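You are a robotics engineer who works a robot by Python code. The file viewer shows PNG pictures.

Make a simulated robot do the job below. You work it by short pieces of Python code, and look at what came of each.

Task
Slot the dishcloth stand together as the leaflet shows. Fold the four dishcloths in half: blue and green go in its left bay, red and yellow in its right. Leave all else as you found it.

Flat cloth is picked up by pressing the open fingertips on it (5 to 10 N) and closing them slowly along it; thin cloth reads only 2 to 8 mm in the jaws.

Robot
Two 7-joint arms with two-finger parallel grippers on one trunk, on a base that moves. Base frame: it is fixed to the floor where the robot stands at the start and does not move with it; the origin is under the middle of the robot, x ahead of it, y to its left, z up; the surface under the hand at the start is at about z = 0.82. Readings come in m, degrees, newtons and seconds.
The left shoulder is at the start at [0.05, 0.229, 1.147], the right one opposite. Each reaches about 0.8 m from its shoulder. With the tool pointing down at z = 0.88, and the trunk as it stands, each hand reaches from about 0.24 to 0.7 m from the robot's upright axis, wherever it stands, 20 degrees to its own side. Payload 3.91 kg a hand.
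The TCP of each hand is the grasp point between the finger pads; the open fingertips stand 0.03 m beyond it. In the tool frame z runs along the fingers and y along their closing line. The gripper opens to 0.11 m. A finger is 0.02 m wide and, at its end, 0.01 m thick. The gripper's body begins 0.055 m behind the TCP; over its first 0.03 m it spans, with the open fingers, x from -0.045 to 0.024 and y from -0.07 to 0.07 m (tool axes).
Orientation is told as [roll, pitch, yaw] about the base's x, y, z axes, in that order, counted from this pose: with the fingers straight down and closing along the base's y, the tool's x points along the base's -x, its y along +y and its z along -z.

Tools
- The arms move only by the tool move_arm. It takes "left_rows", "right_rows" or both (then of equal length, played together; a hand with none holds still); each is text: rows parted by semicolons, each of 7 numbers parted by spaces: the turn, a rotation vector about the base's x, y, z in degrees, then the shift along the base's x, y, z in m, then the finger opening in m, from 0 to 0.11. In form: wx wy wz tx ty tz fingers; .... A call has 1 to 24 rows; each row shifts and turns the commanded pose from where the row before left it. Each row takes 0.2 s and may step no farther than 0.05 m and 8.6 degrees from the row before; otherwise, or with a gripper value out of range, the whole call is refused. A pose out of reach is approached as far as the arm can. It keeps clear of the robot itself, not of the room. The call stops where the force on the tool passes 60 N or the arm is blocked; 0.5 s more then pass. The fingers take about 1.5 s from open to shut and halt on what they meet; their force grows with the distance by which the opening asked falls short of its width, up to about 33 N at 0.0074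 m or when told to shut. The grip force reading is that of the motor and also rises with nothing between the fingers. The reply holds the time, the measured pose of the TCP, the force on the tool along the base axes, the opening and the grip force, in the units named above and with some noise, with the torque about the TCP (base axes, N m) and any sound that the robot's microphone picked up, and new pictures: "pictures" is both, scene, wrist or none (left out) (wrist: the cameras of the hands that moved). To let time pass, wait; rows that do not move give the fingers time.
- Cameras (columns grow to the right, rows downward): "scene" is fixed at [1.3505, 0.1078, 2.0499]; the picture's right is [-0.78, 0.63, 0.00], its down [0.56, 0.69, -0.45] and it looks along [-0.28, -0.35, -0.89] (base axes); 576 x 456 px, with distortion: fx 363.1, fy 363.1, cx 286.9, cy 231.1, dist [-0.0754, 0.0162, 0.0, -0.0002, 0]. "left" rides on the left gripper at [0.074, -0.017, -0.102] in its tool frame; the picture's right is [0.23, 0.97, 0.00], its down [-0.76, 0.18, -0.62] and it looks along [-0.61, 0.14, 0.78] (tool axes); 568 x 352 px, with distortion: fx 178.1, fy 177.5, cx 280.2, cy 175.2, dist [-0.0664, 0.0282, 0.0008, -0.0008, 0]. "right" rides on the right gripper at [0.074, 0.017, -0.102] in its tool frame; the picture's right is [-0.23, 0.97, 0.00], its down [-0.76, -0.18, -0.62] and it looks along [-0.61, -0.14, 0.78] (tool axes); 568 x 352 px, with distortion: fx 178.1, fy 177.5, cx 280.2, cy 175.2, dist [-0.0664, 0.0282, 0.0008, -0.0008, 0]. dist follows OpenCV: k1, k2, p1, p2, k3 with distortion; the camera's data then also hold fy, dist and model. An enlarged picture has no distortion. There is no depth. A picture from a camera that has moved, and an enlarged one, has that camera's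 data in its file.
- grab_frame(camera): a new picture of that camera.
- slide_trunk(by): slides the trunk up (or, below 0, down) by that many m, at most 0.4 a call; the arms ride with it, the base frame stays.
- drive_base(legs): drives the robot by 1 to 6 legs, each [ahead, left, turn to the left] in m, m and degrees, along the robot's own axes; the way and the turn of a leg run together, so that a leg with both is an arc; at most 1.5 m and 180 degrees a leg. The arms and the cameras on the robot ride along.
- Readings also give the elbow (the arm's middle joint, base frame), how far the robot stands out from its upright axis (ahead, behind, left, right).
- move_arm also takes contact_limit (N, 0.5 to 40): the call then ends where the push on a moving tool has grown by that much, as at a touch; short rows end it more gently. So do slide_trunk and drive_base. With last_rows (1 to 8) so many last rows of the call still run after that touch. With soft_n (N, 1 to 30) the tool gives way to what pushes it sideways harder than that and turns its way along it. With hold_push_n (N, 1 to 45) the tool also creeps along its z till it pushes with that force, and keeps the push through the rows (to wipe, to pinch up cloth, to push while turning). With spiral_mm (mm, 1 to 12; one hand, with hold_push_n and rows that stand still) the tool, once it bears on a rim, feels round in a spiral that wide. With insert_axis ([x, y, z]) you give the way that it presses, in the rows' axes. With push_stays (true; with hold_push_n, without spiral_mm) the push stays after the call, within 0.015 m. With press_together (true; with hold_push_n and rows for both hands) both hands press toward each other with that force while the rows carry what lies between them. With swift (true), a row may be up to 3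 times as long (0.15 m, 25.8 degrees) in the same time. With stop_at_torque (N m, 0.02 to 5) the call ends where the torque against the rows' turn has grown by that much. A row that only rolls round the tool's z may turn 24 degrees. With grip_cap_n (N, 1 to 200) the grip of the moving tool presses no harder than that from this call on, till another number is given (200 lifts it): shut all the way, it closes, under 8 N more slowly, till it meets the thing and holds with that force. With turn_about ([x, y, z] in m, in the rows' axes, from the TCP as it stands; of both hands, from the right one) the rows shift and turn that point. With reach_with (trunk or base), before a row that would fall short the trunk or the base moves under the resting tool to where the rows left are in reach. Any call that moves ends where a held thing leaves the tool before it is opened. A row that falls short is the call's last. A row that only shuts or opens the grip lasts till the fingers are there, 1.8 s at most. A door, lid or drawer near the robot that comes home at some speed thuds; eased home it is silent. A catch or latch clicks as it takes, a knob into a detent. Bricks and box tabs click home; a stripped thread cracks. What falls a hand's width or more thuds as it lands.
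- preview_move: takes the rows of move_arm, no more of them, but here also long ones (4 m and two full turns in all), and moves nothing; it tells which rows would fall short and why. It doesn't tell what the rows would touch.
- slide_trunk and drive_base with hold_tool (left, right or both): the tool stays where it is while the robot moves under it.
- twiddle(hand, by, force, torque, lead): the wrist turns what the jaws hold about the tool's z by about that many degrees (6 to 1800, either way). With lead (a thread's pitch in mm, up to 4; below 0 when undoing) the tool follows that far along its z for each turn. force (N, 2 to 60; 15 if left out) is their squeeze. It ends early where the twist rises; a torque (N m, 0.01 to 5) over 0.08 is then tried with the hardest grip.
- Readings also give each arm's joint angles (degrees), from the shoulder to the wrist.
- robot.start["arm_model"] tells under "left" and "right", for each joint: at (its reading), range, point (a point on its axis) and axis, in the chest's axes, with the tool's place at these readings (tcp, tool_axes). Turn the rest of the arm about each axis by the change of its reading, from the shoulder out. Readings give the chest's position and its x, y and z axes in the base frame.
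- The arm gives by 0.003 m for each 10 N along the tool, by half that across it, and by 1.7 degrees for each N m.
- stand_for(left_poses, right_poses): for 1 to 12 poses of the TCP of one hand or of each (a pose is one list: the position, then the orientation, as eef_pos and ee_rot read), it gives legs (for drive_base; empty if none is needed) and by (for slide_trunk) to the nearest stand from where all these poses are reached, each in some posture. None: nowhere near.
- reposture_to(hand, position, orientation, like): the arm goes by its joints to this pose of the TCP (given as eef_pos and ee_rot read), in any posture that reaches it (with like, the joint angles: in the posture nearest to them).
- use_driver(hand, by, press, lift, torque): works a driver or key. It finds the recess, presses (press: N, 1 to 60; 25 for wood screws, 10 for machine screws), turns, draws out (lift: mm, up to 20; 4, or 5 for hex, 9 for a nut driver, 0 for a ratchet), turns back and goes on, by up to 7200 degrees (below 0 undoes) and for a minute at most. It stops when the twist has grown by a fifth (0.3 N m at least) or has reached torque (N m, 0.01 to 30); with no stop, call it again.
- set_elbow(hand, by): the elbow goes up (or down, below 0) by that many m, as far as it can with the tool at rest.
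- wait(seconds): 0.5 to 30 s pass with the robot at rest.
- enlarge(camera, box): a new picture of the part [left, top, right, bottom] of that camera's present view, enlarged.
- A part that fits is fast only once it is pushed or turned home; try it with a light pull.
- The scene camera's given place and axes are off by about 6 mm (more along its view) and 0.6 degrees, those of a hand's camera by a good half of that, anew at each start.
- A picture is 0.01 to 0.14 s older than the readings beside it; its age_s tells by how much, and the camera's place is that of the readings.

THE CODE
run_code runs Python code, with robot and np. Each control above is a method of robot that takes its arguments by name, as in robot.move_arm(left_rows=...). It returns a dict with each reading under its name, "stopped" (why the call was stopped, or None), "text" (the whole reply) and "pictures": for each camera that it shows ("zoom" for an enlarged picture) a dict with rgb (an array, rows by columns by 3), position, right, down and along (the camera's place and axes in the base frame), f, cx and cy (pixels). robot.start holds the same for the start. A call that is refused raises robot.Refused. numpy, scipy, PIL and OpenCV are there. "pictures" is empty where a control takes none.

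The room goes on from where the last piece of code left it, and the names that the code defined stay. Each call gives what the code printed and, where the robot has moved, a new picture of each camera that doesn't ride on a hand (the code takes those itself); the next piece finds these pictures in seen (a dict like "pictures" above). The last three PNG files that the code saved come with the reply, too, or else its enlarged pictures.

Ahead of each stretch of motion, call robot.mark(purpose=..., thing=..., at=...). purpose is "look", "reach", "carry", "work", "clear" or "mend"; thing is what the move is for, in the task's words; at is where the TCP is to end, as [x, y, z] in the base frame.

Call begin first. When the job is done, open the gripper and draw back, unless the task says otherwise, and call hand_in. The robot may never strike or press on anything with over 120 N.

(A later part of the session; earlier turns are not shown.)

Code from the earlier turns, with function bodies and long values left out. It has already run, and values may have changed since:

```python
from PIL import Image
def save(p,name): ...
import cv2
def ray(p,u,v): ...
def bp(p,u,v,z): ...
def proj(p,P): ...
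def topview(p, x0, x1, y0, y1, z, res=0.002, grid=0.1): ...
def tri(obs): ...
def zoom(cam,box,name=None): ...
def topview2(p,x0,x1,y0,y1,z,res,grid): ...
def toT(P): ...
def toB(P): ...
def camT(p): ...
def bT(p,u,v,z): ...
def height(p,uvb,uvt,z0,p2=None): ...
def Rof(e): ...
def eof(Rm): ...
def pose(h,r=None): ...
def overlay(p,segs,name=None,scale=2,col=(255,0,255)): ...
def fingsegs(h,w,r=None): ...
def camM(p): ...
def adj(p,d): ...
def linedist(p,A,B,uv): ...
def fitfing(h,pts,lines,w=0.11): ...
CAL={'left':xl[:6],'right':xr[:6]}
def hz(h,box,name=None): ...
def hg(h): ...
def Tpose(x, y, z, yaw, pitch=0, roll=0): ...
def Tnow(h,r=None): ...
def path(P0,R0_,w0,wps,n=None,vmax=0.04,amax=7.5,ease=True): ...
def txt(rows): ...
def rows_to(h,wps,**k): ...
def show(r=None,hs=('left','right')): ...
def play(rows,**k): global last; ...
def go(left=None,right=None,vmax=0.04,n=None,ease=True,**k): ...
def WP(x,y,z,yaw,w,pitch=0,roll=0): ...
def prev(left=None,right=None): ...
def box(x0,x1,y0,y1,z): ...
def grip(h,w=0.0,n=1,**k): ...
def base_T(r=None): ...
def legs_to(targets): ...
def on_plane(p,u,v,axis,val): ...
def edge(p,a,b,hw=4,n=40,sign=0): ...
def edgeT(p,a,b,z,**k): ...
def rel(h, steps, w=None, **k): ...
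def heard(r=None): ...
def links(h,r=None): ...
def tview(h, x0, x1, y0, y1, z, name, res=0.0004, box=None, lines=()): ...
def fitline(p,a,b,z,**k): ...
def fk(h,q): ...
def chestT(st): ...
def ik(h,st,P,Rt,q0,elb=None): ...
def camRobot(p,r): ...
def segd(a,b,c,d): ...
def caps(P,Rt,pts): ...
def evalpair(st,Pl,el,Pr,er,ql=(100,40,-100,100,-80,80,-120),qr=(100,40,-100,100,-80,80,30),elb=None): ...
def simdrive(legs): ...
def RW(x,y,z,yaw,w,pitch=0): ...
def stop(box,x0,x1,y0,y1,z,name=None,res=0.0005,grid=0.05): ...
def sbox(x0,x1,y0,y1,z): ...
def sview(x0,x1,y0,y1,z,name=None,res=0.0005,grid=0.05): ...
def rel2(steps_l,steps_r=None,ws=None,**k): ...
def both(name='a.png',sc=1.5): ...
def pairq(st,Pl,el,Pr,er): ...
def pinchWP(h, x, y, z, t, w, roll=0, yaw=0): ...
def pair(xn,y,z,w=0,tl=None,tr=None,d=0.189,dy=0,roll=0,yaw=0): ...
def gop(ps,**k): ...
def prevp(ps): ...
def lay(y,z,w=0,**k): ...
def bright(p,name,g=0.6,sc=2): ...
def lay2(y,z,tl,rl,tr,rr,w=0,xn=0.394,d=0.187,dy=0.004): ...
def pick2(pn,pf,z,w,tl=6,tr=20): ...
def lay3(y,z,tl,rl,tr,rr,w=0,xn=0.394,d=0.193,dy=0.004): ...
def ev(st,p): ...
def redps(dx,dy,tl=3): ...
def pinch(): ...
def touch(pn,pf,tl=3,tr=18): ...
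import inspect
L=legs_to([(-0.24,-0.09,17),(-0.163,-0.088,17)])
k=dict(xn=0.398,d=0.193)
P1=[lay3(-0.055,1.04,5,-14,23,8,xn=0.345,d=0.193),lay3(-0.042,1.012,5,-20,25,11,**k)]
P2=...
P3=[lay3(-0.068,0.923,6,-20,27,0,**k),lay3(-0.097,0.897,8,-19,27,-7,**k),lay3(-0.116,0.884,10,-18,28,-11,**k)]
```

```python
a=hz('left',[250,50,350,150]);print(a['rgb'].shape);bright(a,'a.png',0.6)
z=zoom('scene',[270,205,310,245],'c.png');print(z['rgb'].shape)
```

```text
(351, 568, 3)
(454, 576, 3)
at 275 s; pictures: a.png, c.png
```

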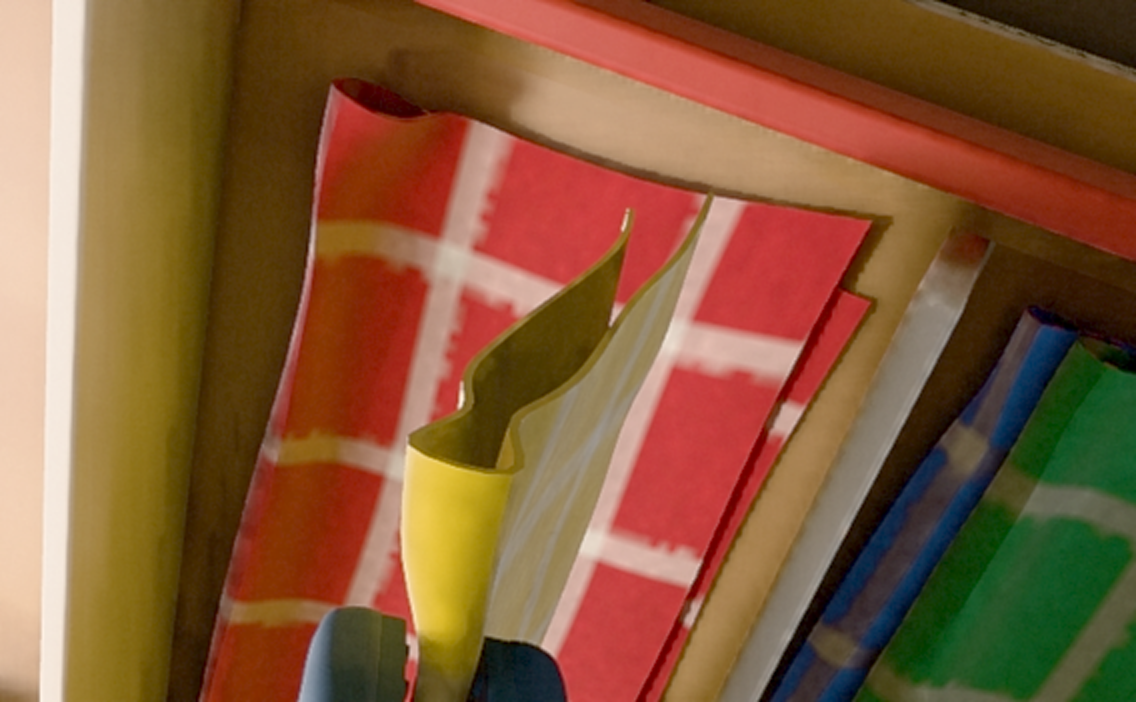

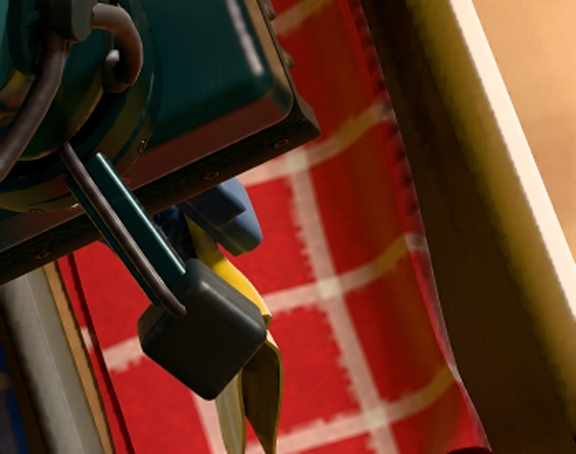

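```python
z=zoom('scene',[272,218,302,248],'c.png');print(z['rgb'].shape)
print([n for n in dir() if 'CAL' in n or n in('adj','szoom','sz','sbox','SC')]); print(CAL.keys()); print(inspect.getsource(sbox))
```

```text
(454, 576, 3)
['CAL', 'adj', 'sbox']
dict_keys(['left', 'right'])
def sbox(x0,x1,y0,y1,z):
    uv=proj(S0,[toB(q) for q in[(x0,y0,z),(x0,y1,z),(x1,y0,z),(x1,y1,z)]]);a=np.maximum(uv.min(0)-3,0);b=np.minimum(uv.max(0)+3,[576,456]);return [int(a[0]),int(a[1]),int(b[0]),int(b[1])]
at 275 s; pictures: c.png
```

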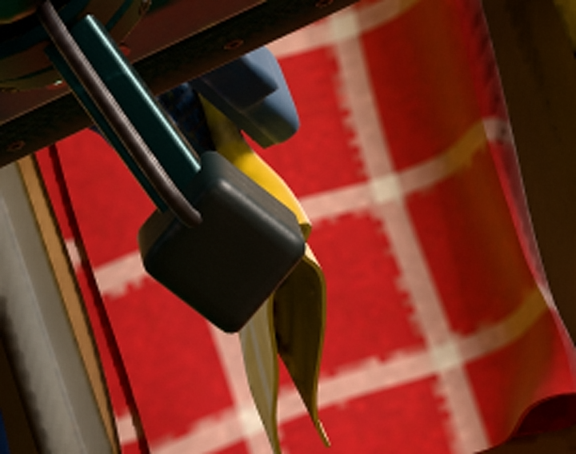

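```python
robot.mark(purpose='work',thing='yellow dishcloth',at=list(toB([0.398,-0.031,0.97])))
gop(P2,vmax=0.012);show();both()
a=hz('left',[230,30,400,170]);bright(a,'b.png',0.6)
z=zoom('scene',[235,165,335,275],'c.png')
```

```text
left T [ 0.3963 -0.0299  0.9691] [-20.4  -4.4   1.6] F_T [0. 0. 0.] M [-0.01 -0.04  0.03] w 0.0081 g 32.6 q [90.3, -4.3, -91.2, 48.3, -74.8, 73.8, -145.9]
right T [ 0.5807 -0.037   0.9689] [ -8.   27.  176.2] F_T [ 0.1 -0.4 -0.5] M [0.06 0.04 0.01] w 0.003 g 4.5 q [90.4, 12.2, -95.1, 37.9, -100.8, 63.1, 48.5]
t 278.0 stopped None
at 278 s; pictures: scene, a.png, b.png, c.png
```

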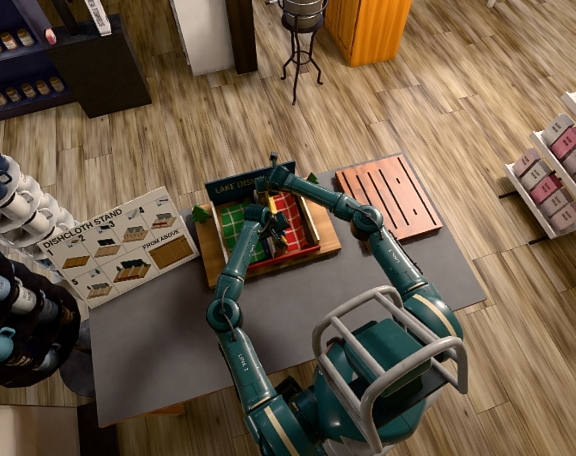

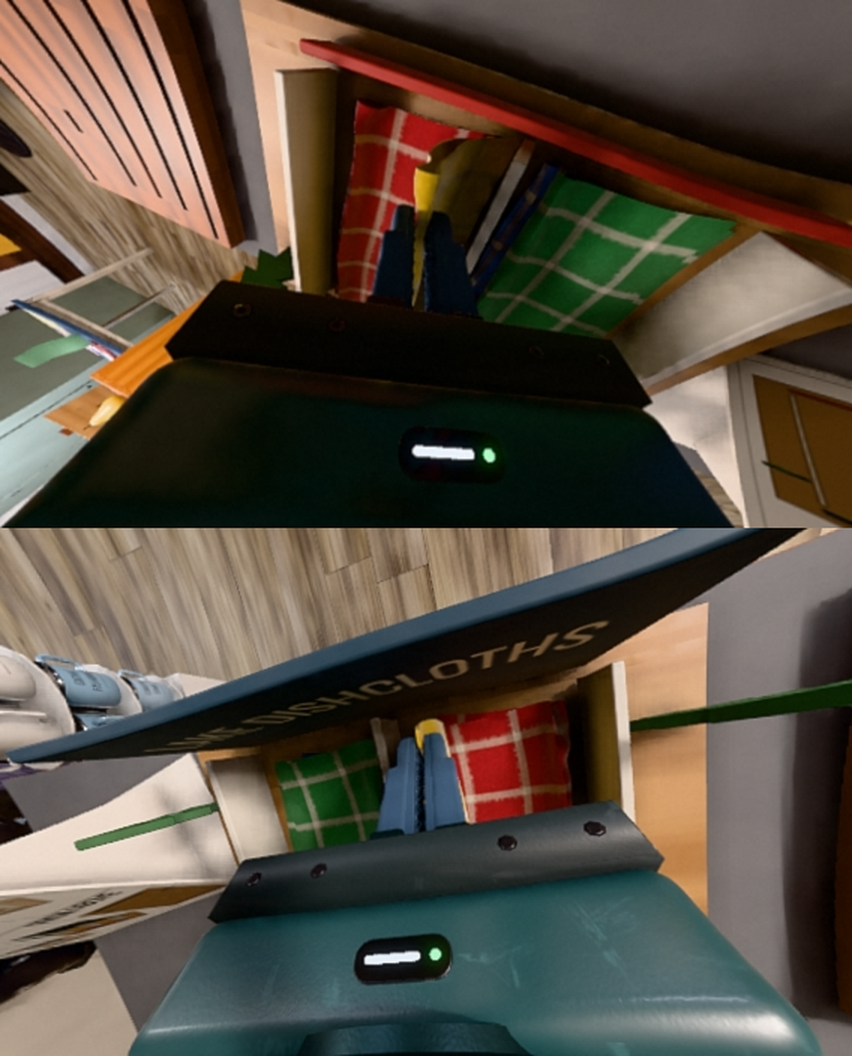

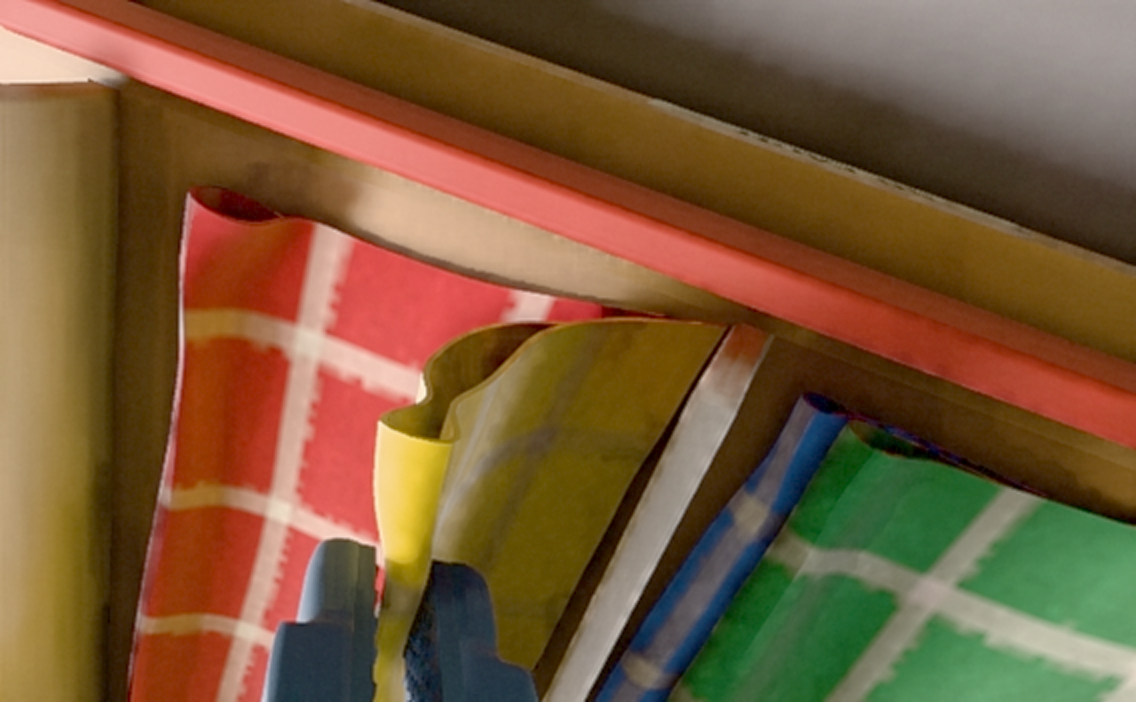

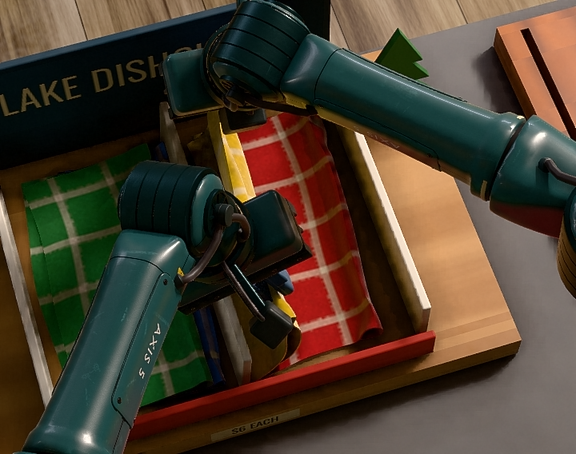

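```python
b=hz('right',[235,90,345,190]);bright(b,'b.png',0.6)
z=zoom('scene',[255,180,290,215]);bright(z,'c.png',0.6)
z=zoom('scene',[265,218,300,255]);bright(z,'a.png',0.6)
```

```text
at 278 s; pictures: b.png, c.png, a.png
```

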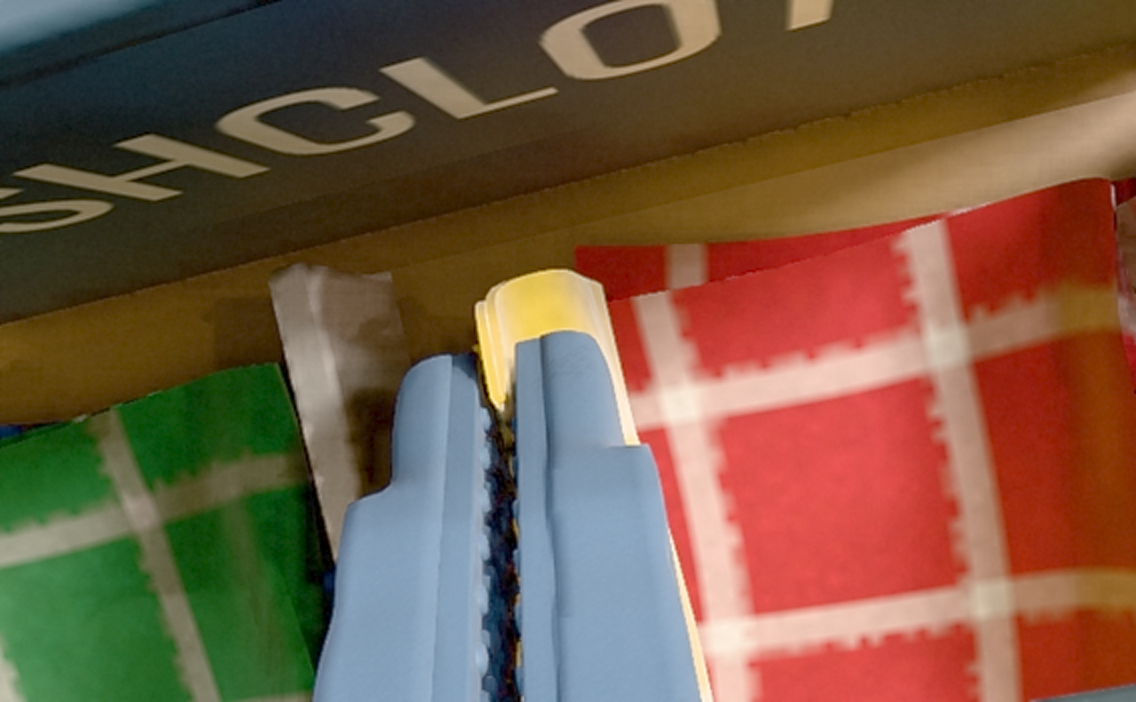

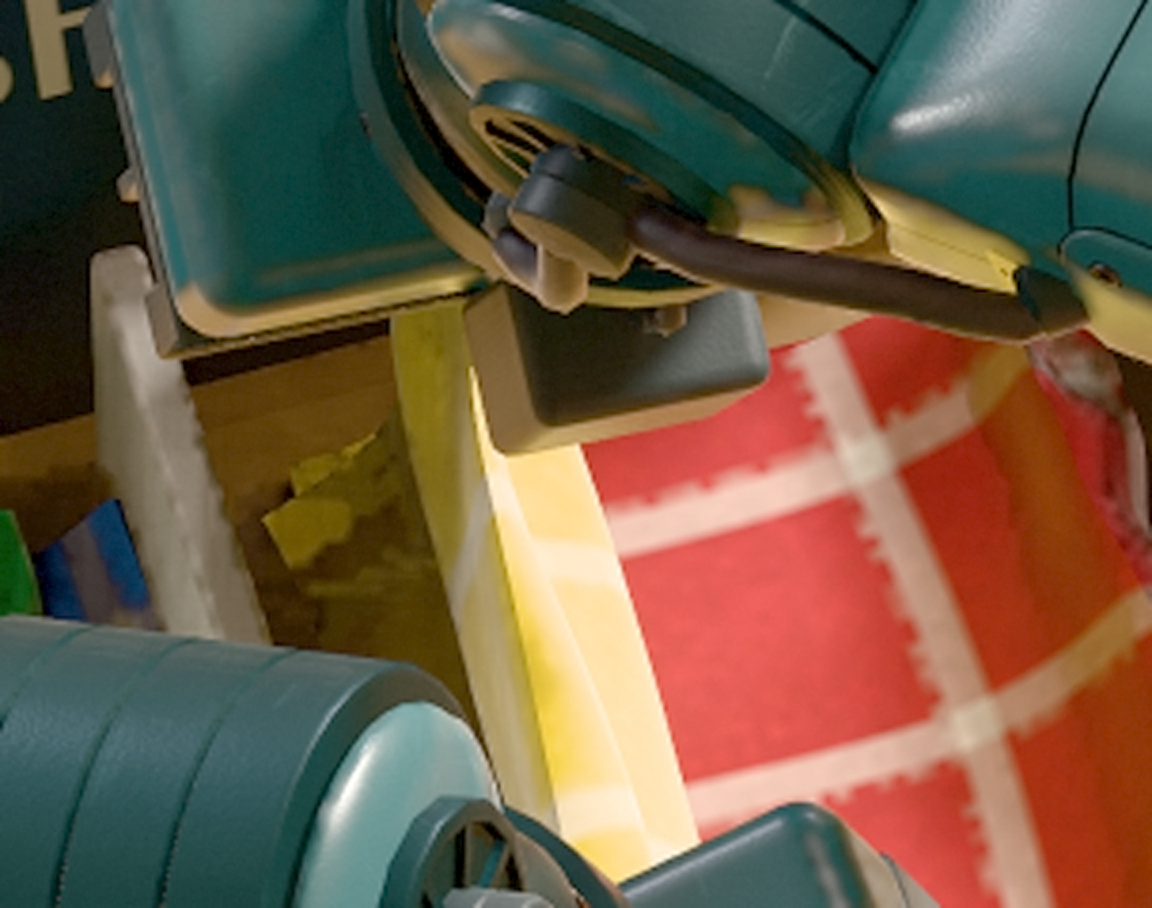

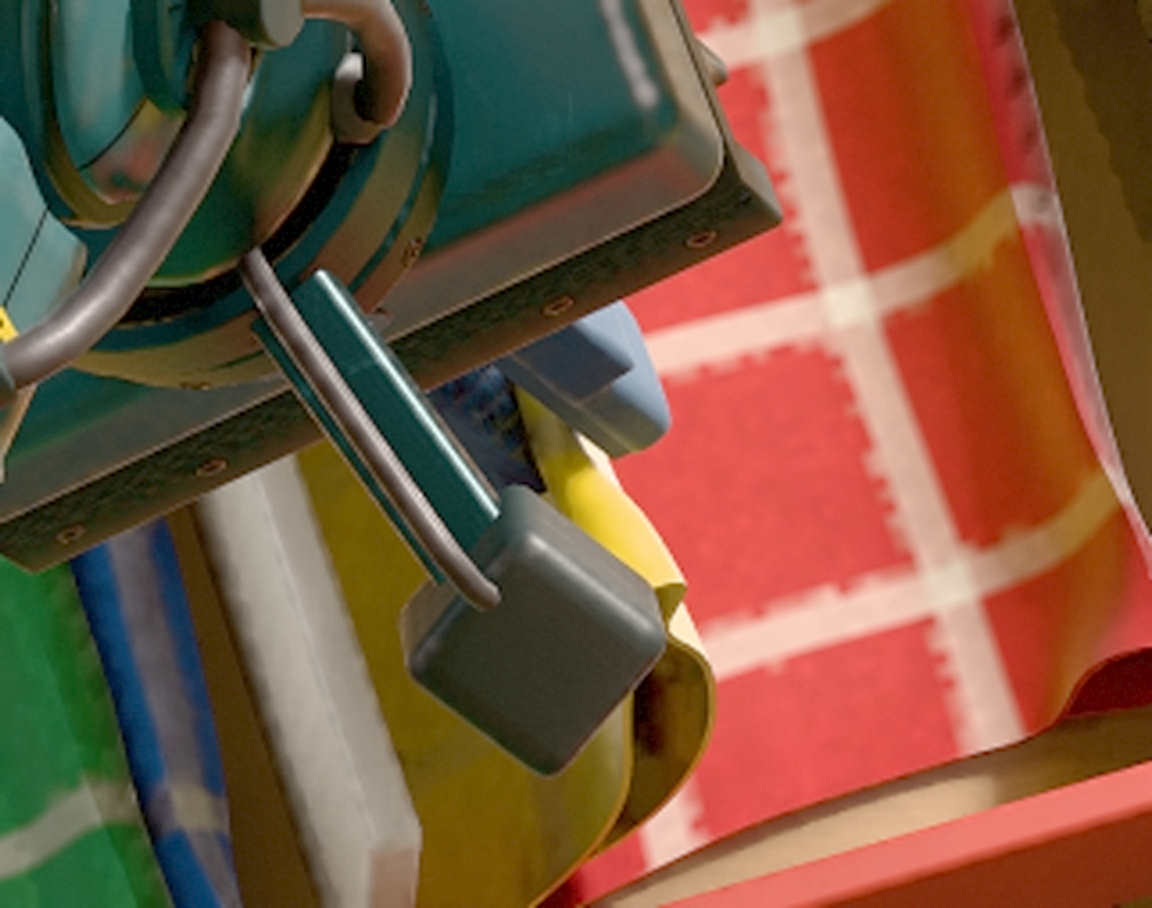

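```python
robot.mark(purpose='work',thing='yellow dishcloth',at=list(toB([0.395,-0.109,0.904])))
gop(P3,vmax=0.012);show();both()
a=hz('left',[230,30,430,190]);bright(a,'b.png',0.6)
z=zoom('scene',[245,170,335,270]);bright(z,'c.png',0.7)
```

```text
left T [ 0.3939 -0.1097  0.9046] [-18.   -9.7   3.1] F_T [ 0.  -0.3  0. ] M [ 0.04 -0.02  0.01] w 0.0081 g 33.1 q [85.9, -15.5, -99.0, 44.0, -80.4, 62.3, -138.1]
right T [ 0.5812 -0.1078  0.9026] [  12.4   27.3 -174.4] F_T [ 0.4 -0.6 -0.5] M [0.07 0.05 0.  ] w 0.003 g 4.3 q [86.7, 14.1, -104.2, 39.7, -109.2, 66.0, 48.7]
t 280.1 stopped None
at 280 s; pictures: scene, a.png, b.png, c.png
```

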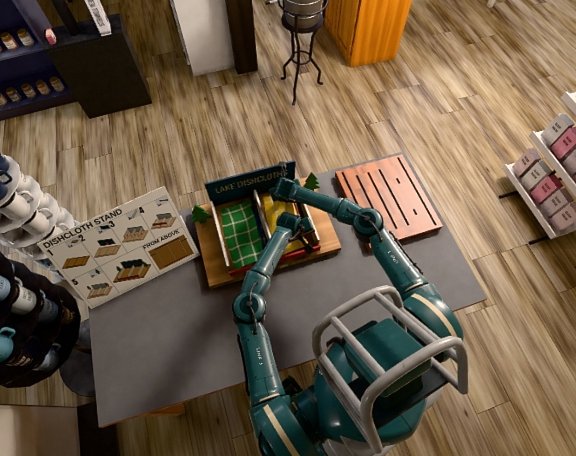

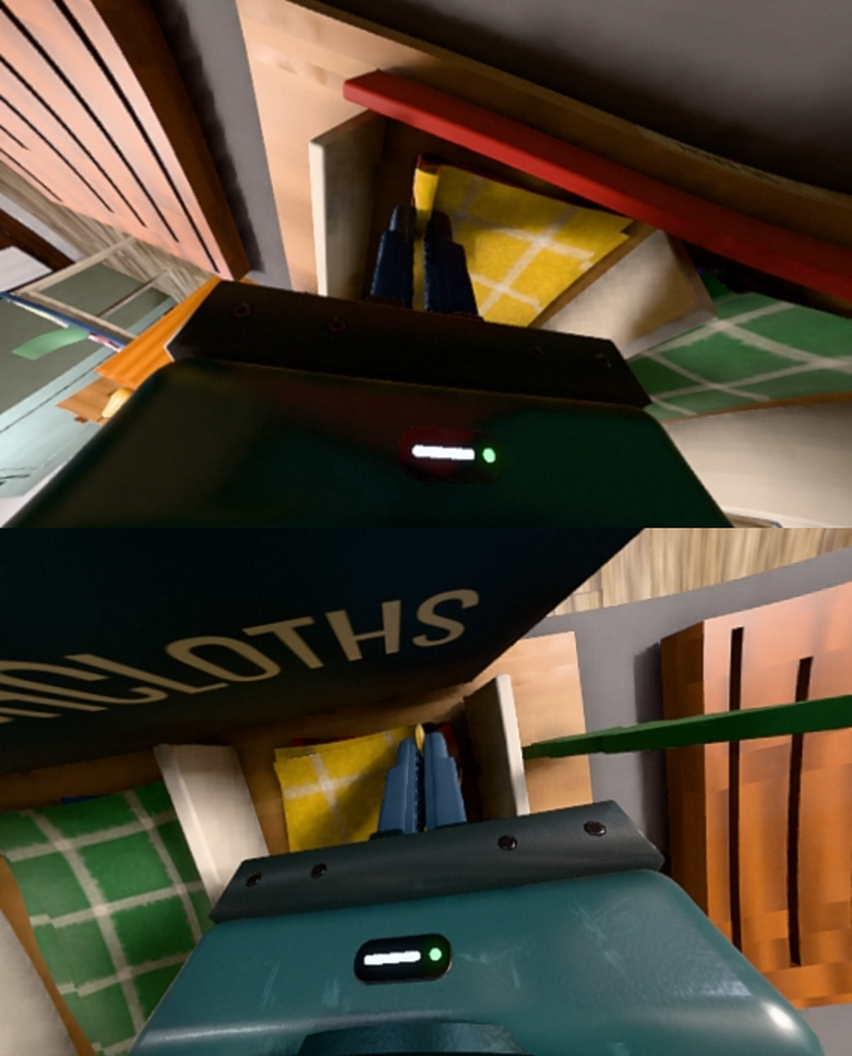

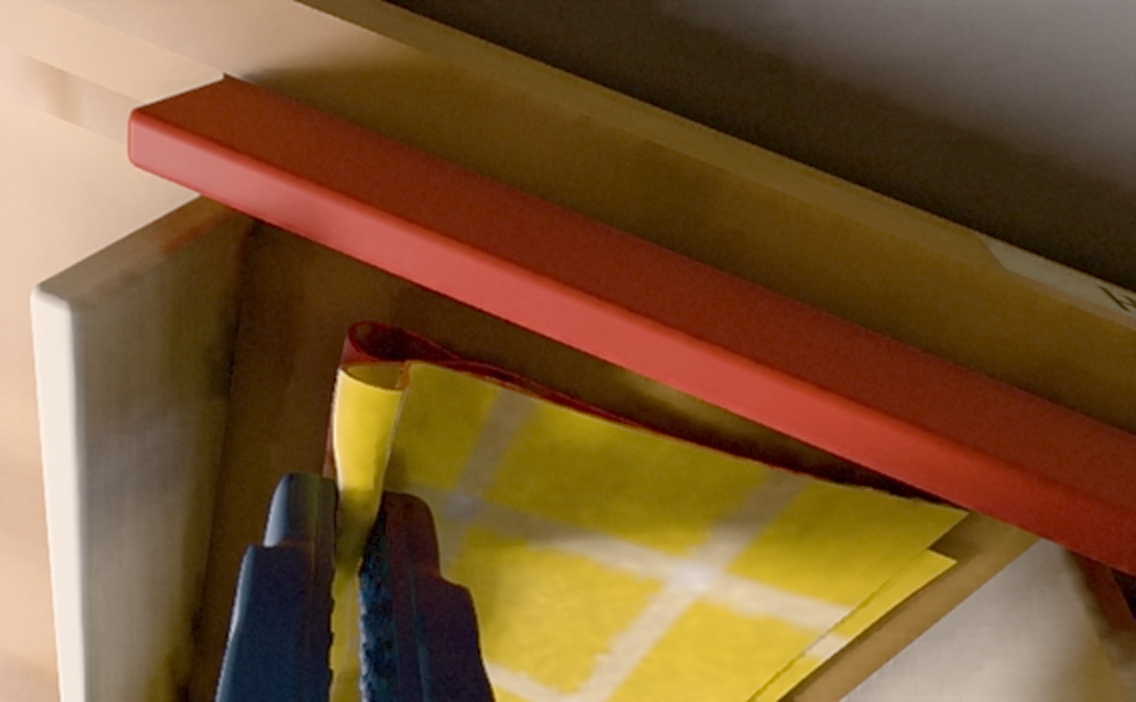

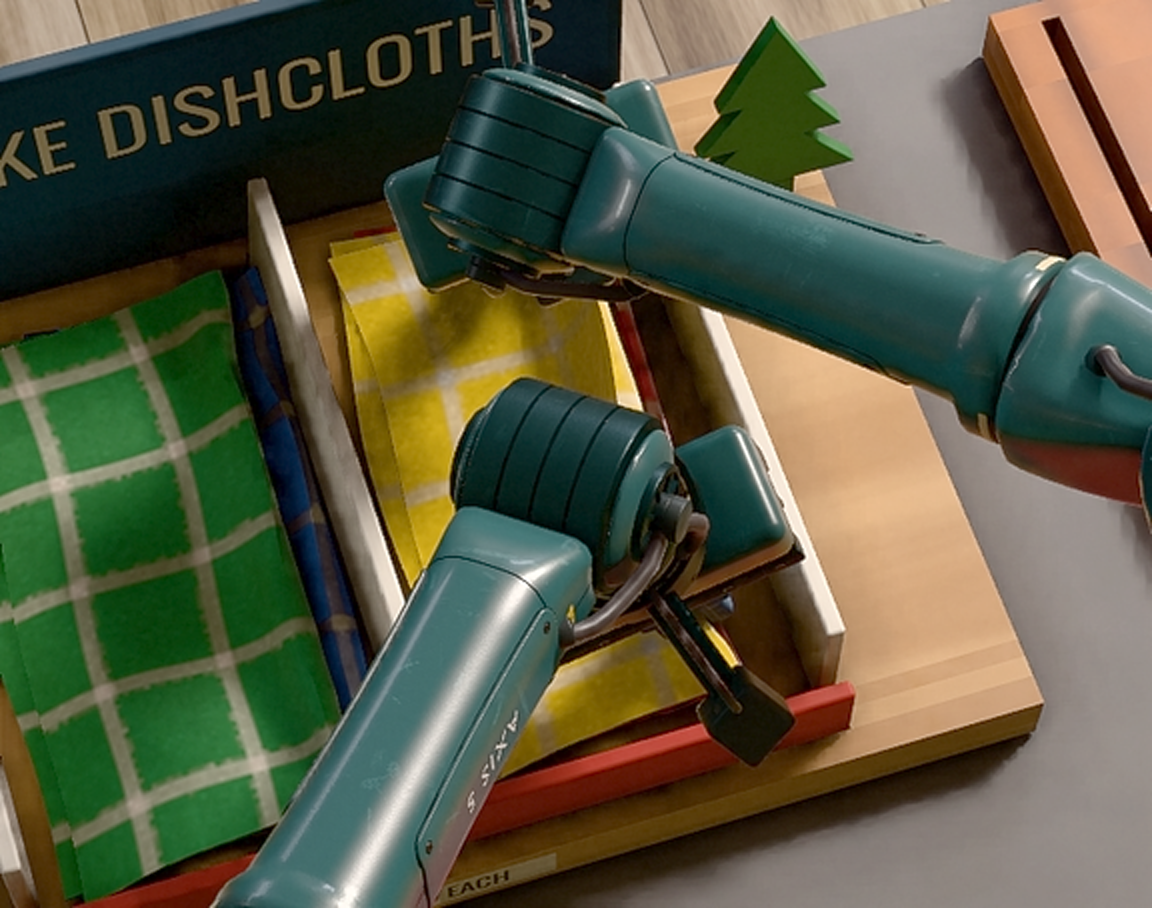

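```python
robot.mark(purpose='clear',thing='yellow dishcloth',at=list(toB([0.28,-0.117,0.99])))
rel2([(0,-0.004,0),(0,-0.005,0.004),(0,-0.004,0.008),(-0.003,-0.001,0.012)],[(0,-0.003,0),(0,-0.004,0.004),(0,-0.003,0.008),(-0.003,0,0.012)],ws=[0.013,0.018,0.018,0.02]);show()
a=hz('left',[230,30,430,190]);bright(a,'b.png',0.6)
b=hz('right',[170,90,370,220]);bright(b,'a.png',0.6)
PR=[lay3(-0.122,0.94,8,-15,26,-8,w=0.025,xn=0.375),lay3(-0.12,0.97,5,-6,21,-2,w=0.05,xn=0.28),lay3(-0.115,0.99,3,0,16,0,w=0.08,xn=0.10,d=0.16)]
prevp(PR)
```

```text
left T [ 0.3904 -0.1231  0.9292] [-18.   -9.6   3.2] F_T [-0.2 -0.2 -0.1] M [ 0.02 -0.03  0.01] w 0.021 g 0.1 q [88.4, -16.8, -97.9, 44.4, -79.8, 64.2, -136.1]
right T [ 0.5778 -0.1186  0.9277] [  12.4   27.3 -174.4] F_T [ 0.7 -0.6 -0.5] M [0.05 0.05 0.01] w 0.0201 g 0.0 q [89.6, 17.9, -104.0, 45.7, -109.1, 68.5, 49.7]
t 281.5 stopped None
every row is in reach
at 282 s; pictures: scene, b.png, a.png
```

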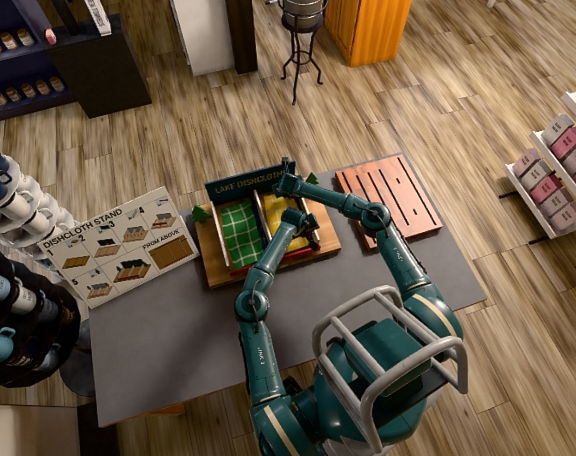

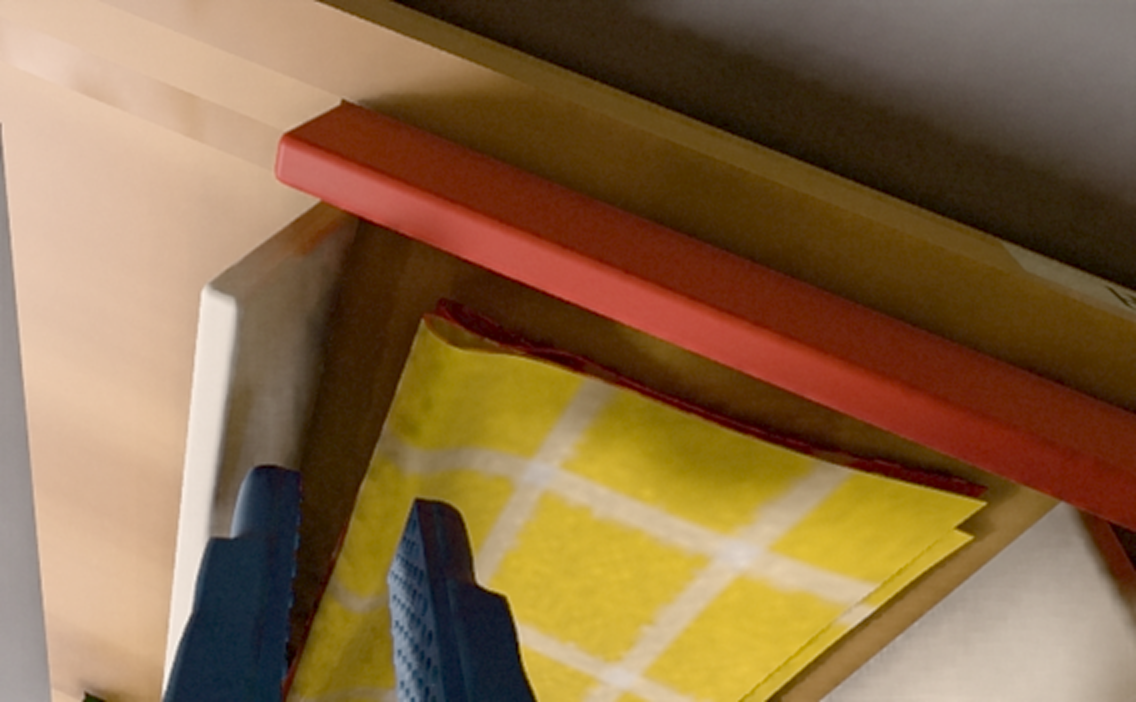

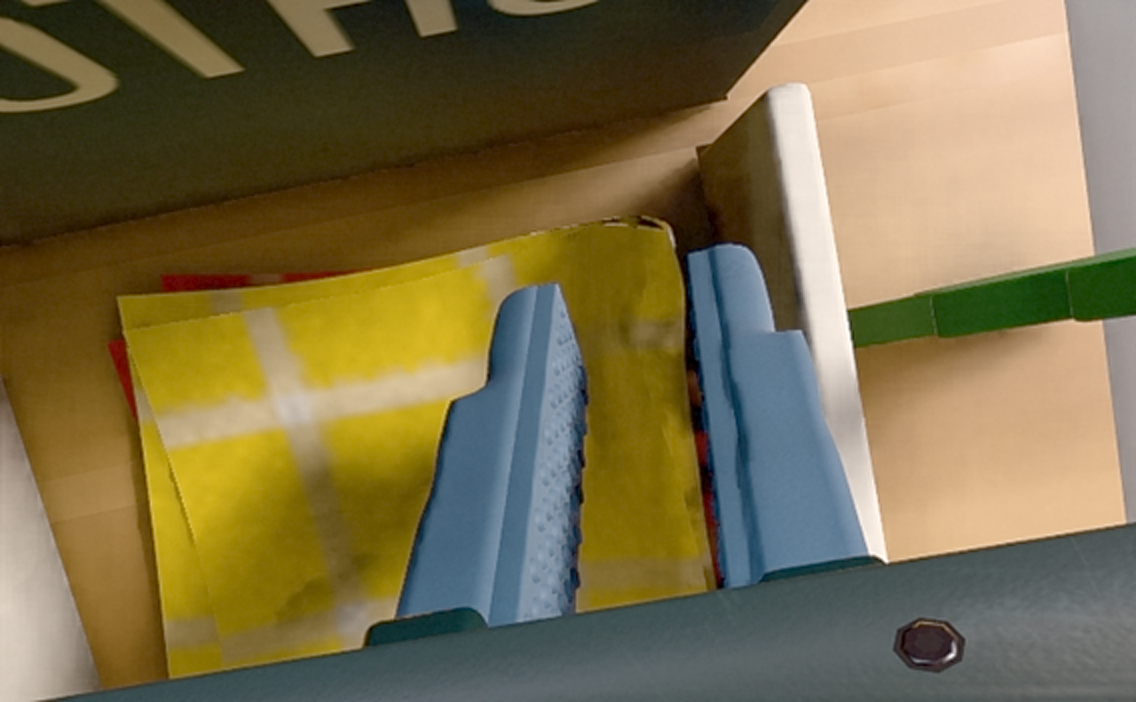

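```python
PR=[lay3(-0.122,0.94,8,-15,26,-8,w=0.025,xn=0.375),lay3(-0.12,0.975,5,-6,21,-2,w=0.05,xn=0.28),lay3(-0.115,1.0,3,0,16,0,w=0.09,xn=0.07)]
prevp(PR)
robot.mark(purpose='clear',thing='yellow dishcloth',at=list(toB([0.07,-0.115,1.02])))
gop(PR);show();heard()
sview(0.31,0.69,-0.25,0.25,0.857,'a.png',0.0004)
z=zoom('scene',[185,155,350,295]);bright(z,'c.png',0.7)
b=hg('right');bright(b,'b.png',0.7)
```

```text
left hand would fall short: row 9, 10 (row 9: the arm would meet the robot's body; short by 0.017 m and 0.0 degrees; the last pose is in reach with the trunk moved by -0.15 m; with reach_with the robot looks for a place from which the rows are in reach)
left T [ 0.102  -0.1164  1.0208] [-1.  -3.3  0.2] F_T [ 0.   0.  -0.1] M [-0.01 -0.    0.01] w 0.087 g 0.1 q [112.6, -5.1, -92.7, 110.7, -73.7, 77.4, -83.1]
right T [ 0.273  -0.1112  1.0197] [  0.3  16.7 179.9] F_T [ 0.5 -0.1 -0.3] M [0.02 0.06 0.  ] w 0.0867 g 0.1 q [106.4, 42.3, -97.3, 122.9, -94.4, 89.0, 97.4]
t 283.9 stopped None
  > left hand out of reach, approached as far as the arm can: row 9 (row 9: the arm would meet the robot's body; short by 0.017 m and 0.0 degrees)
  > left joints allow a turn about the tool's z of: [90.0, 0.0]
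  > right joints allow a turn about the tool's z of: [70.0, -270.0]
at 284 s; pictures: scene, a.png, c.png, b.png
```

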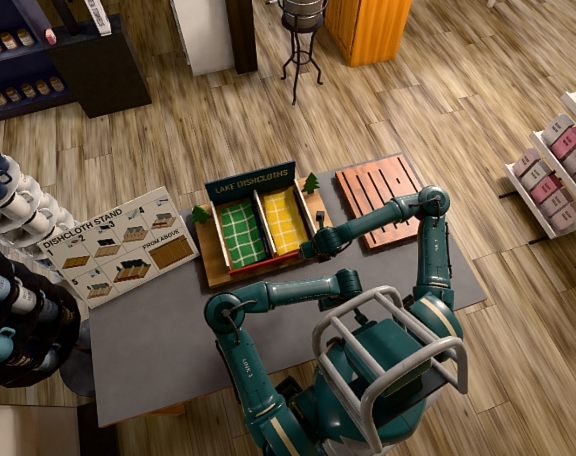

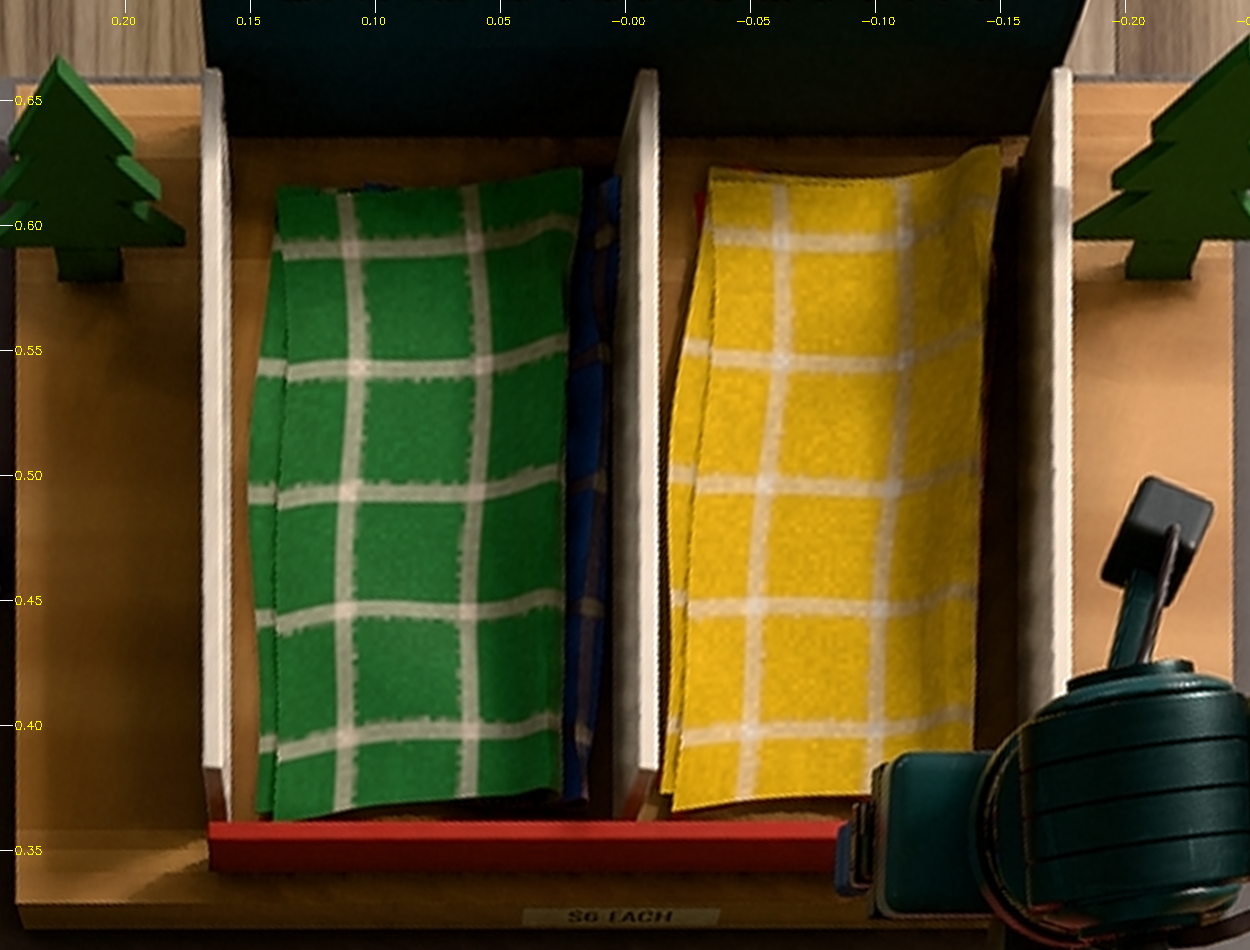

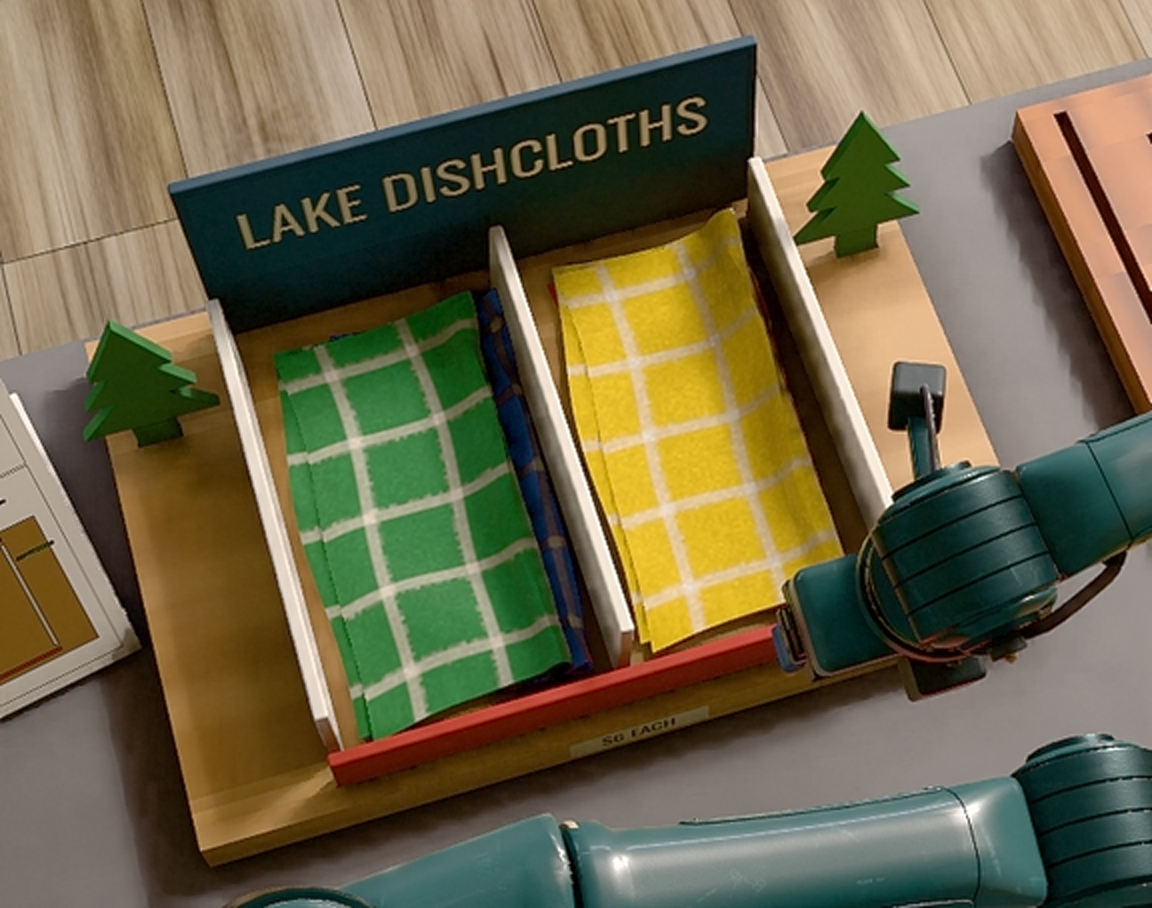

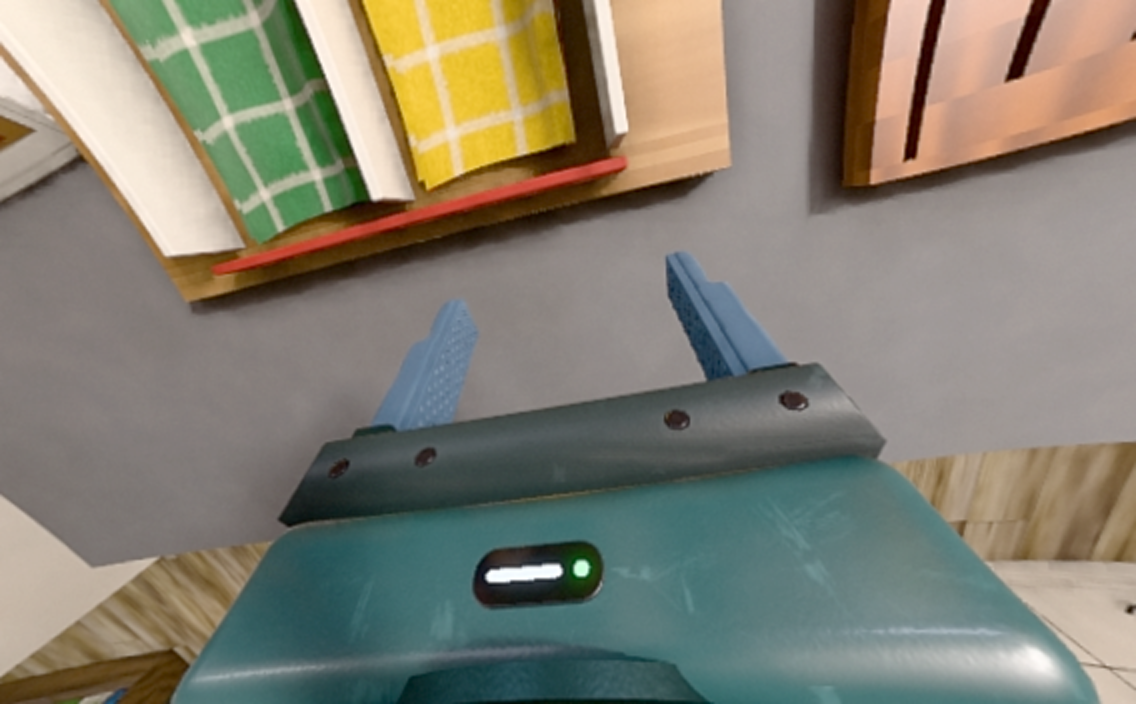

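```python
z=zoom('scene',[30,180,205,315]);bright(z,'c.png',0.9)
s=robot.grab_frame(camera='scene')['pictures']['scene']['rgb']
s0=robot.start['pictures']['scene']['rgb']
Image.fromarray(np.hstack([s0,s])).resize((1728,684),Image.LANCZOS).save('a.png')
d=np.abs(cv2.GaussianBlur(s0,(3,3),0).astype(int)-cv2.GaussianBlur(s,(3,3),0).astype(int)).max(2)
Image.fromarray(np.clip(d*3,0,255).astype(np.uint8)).resize((1152,912)).save('b.png')
```

```text
at 284 s; pictures: c.png, a.png, b.png
```

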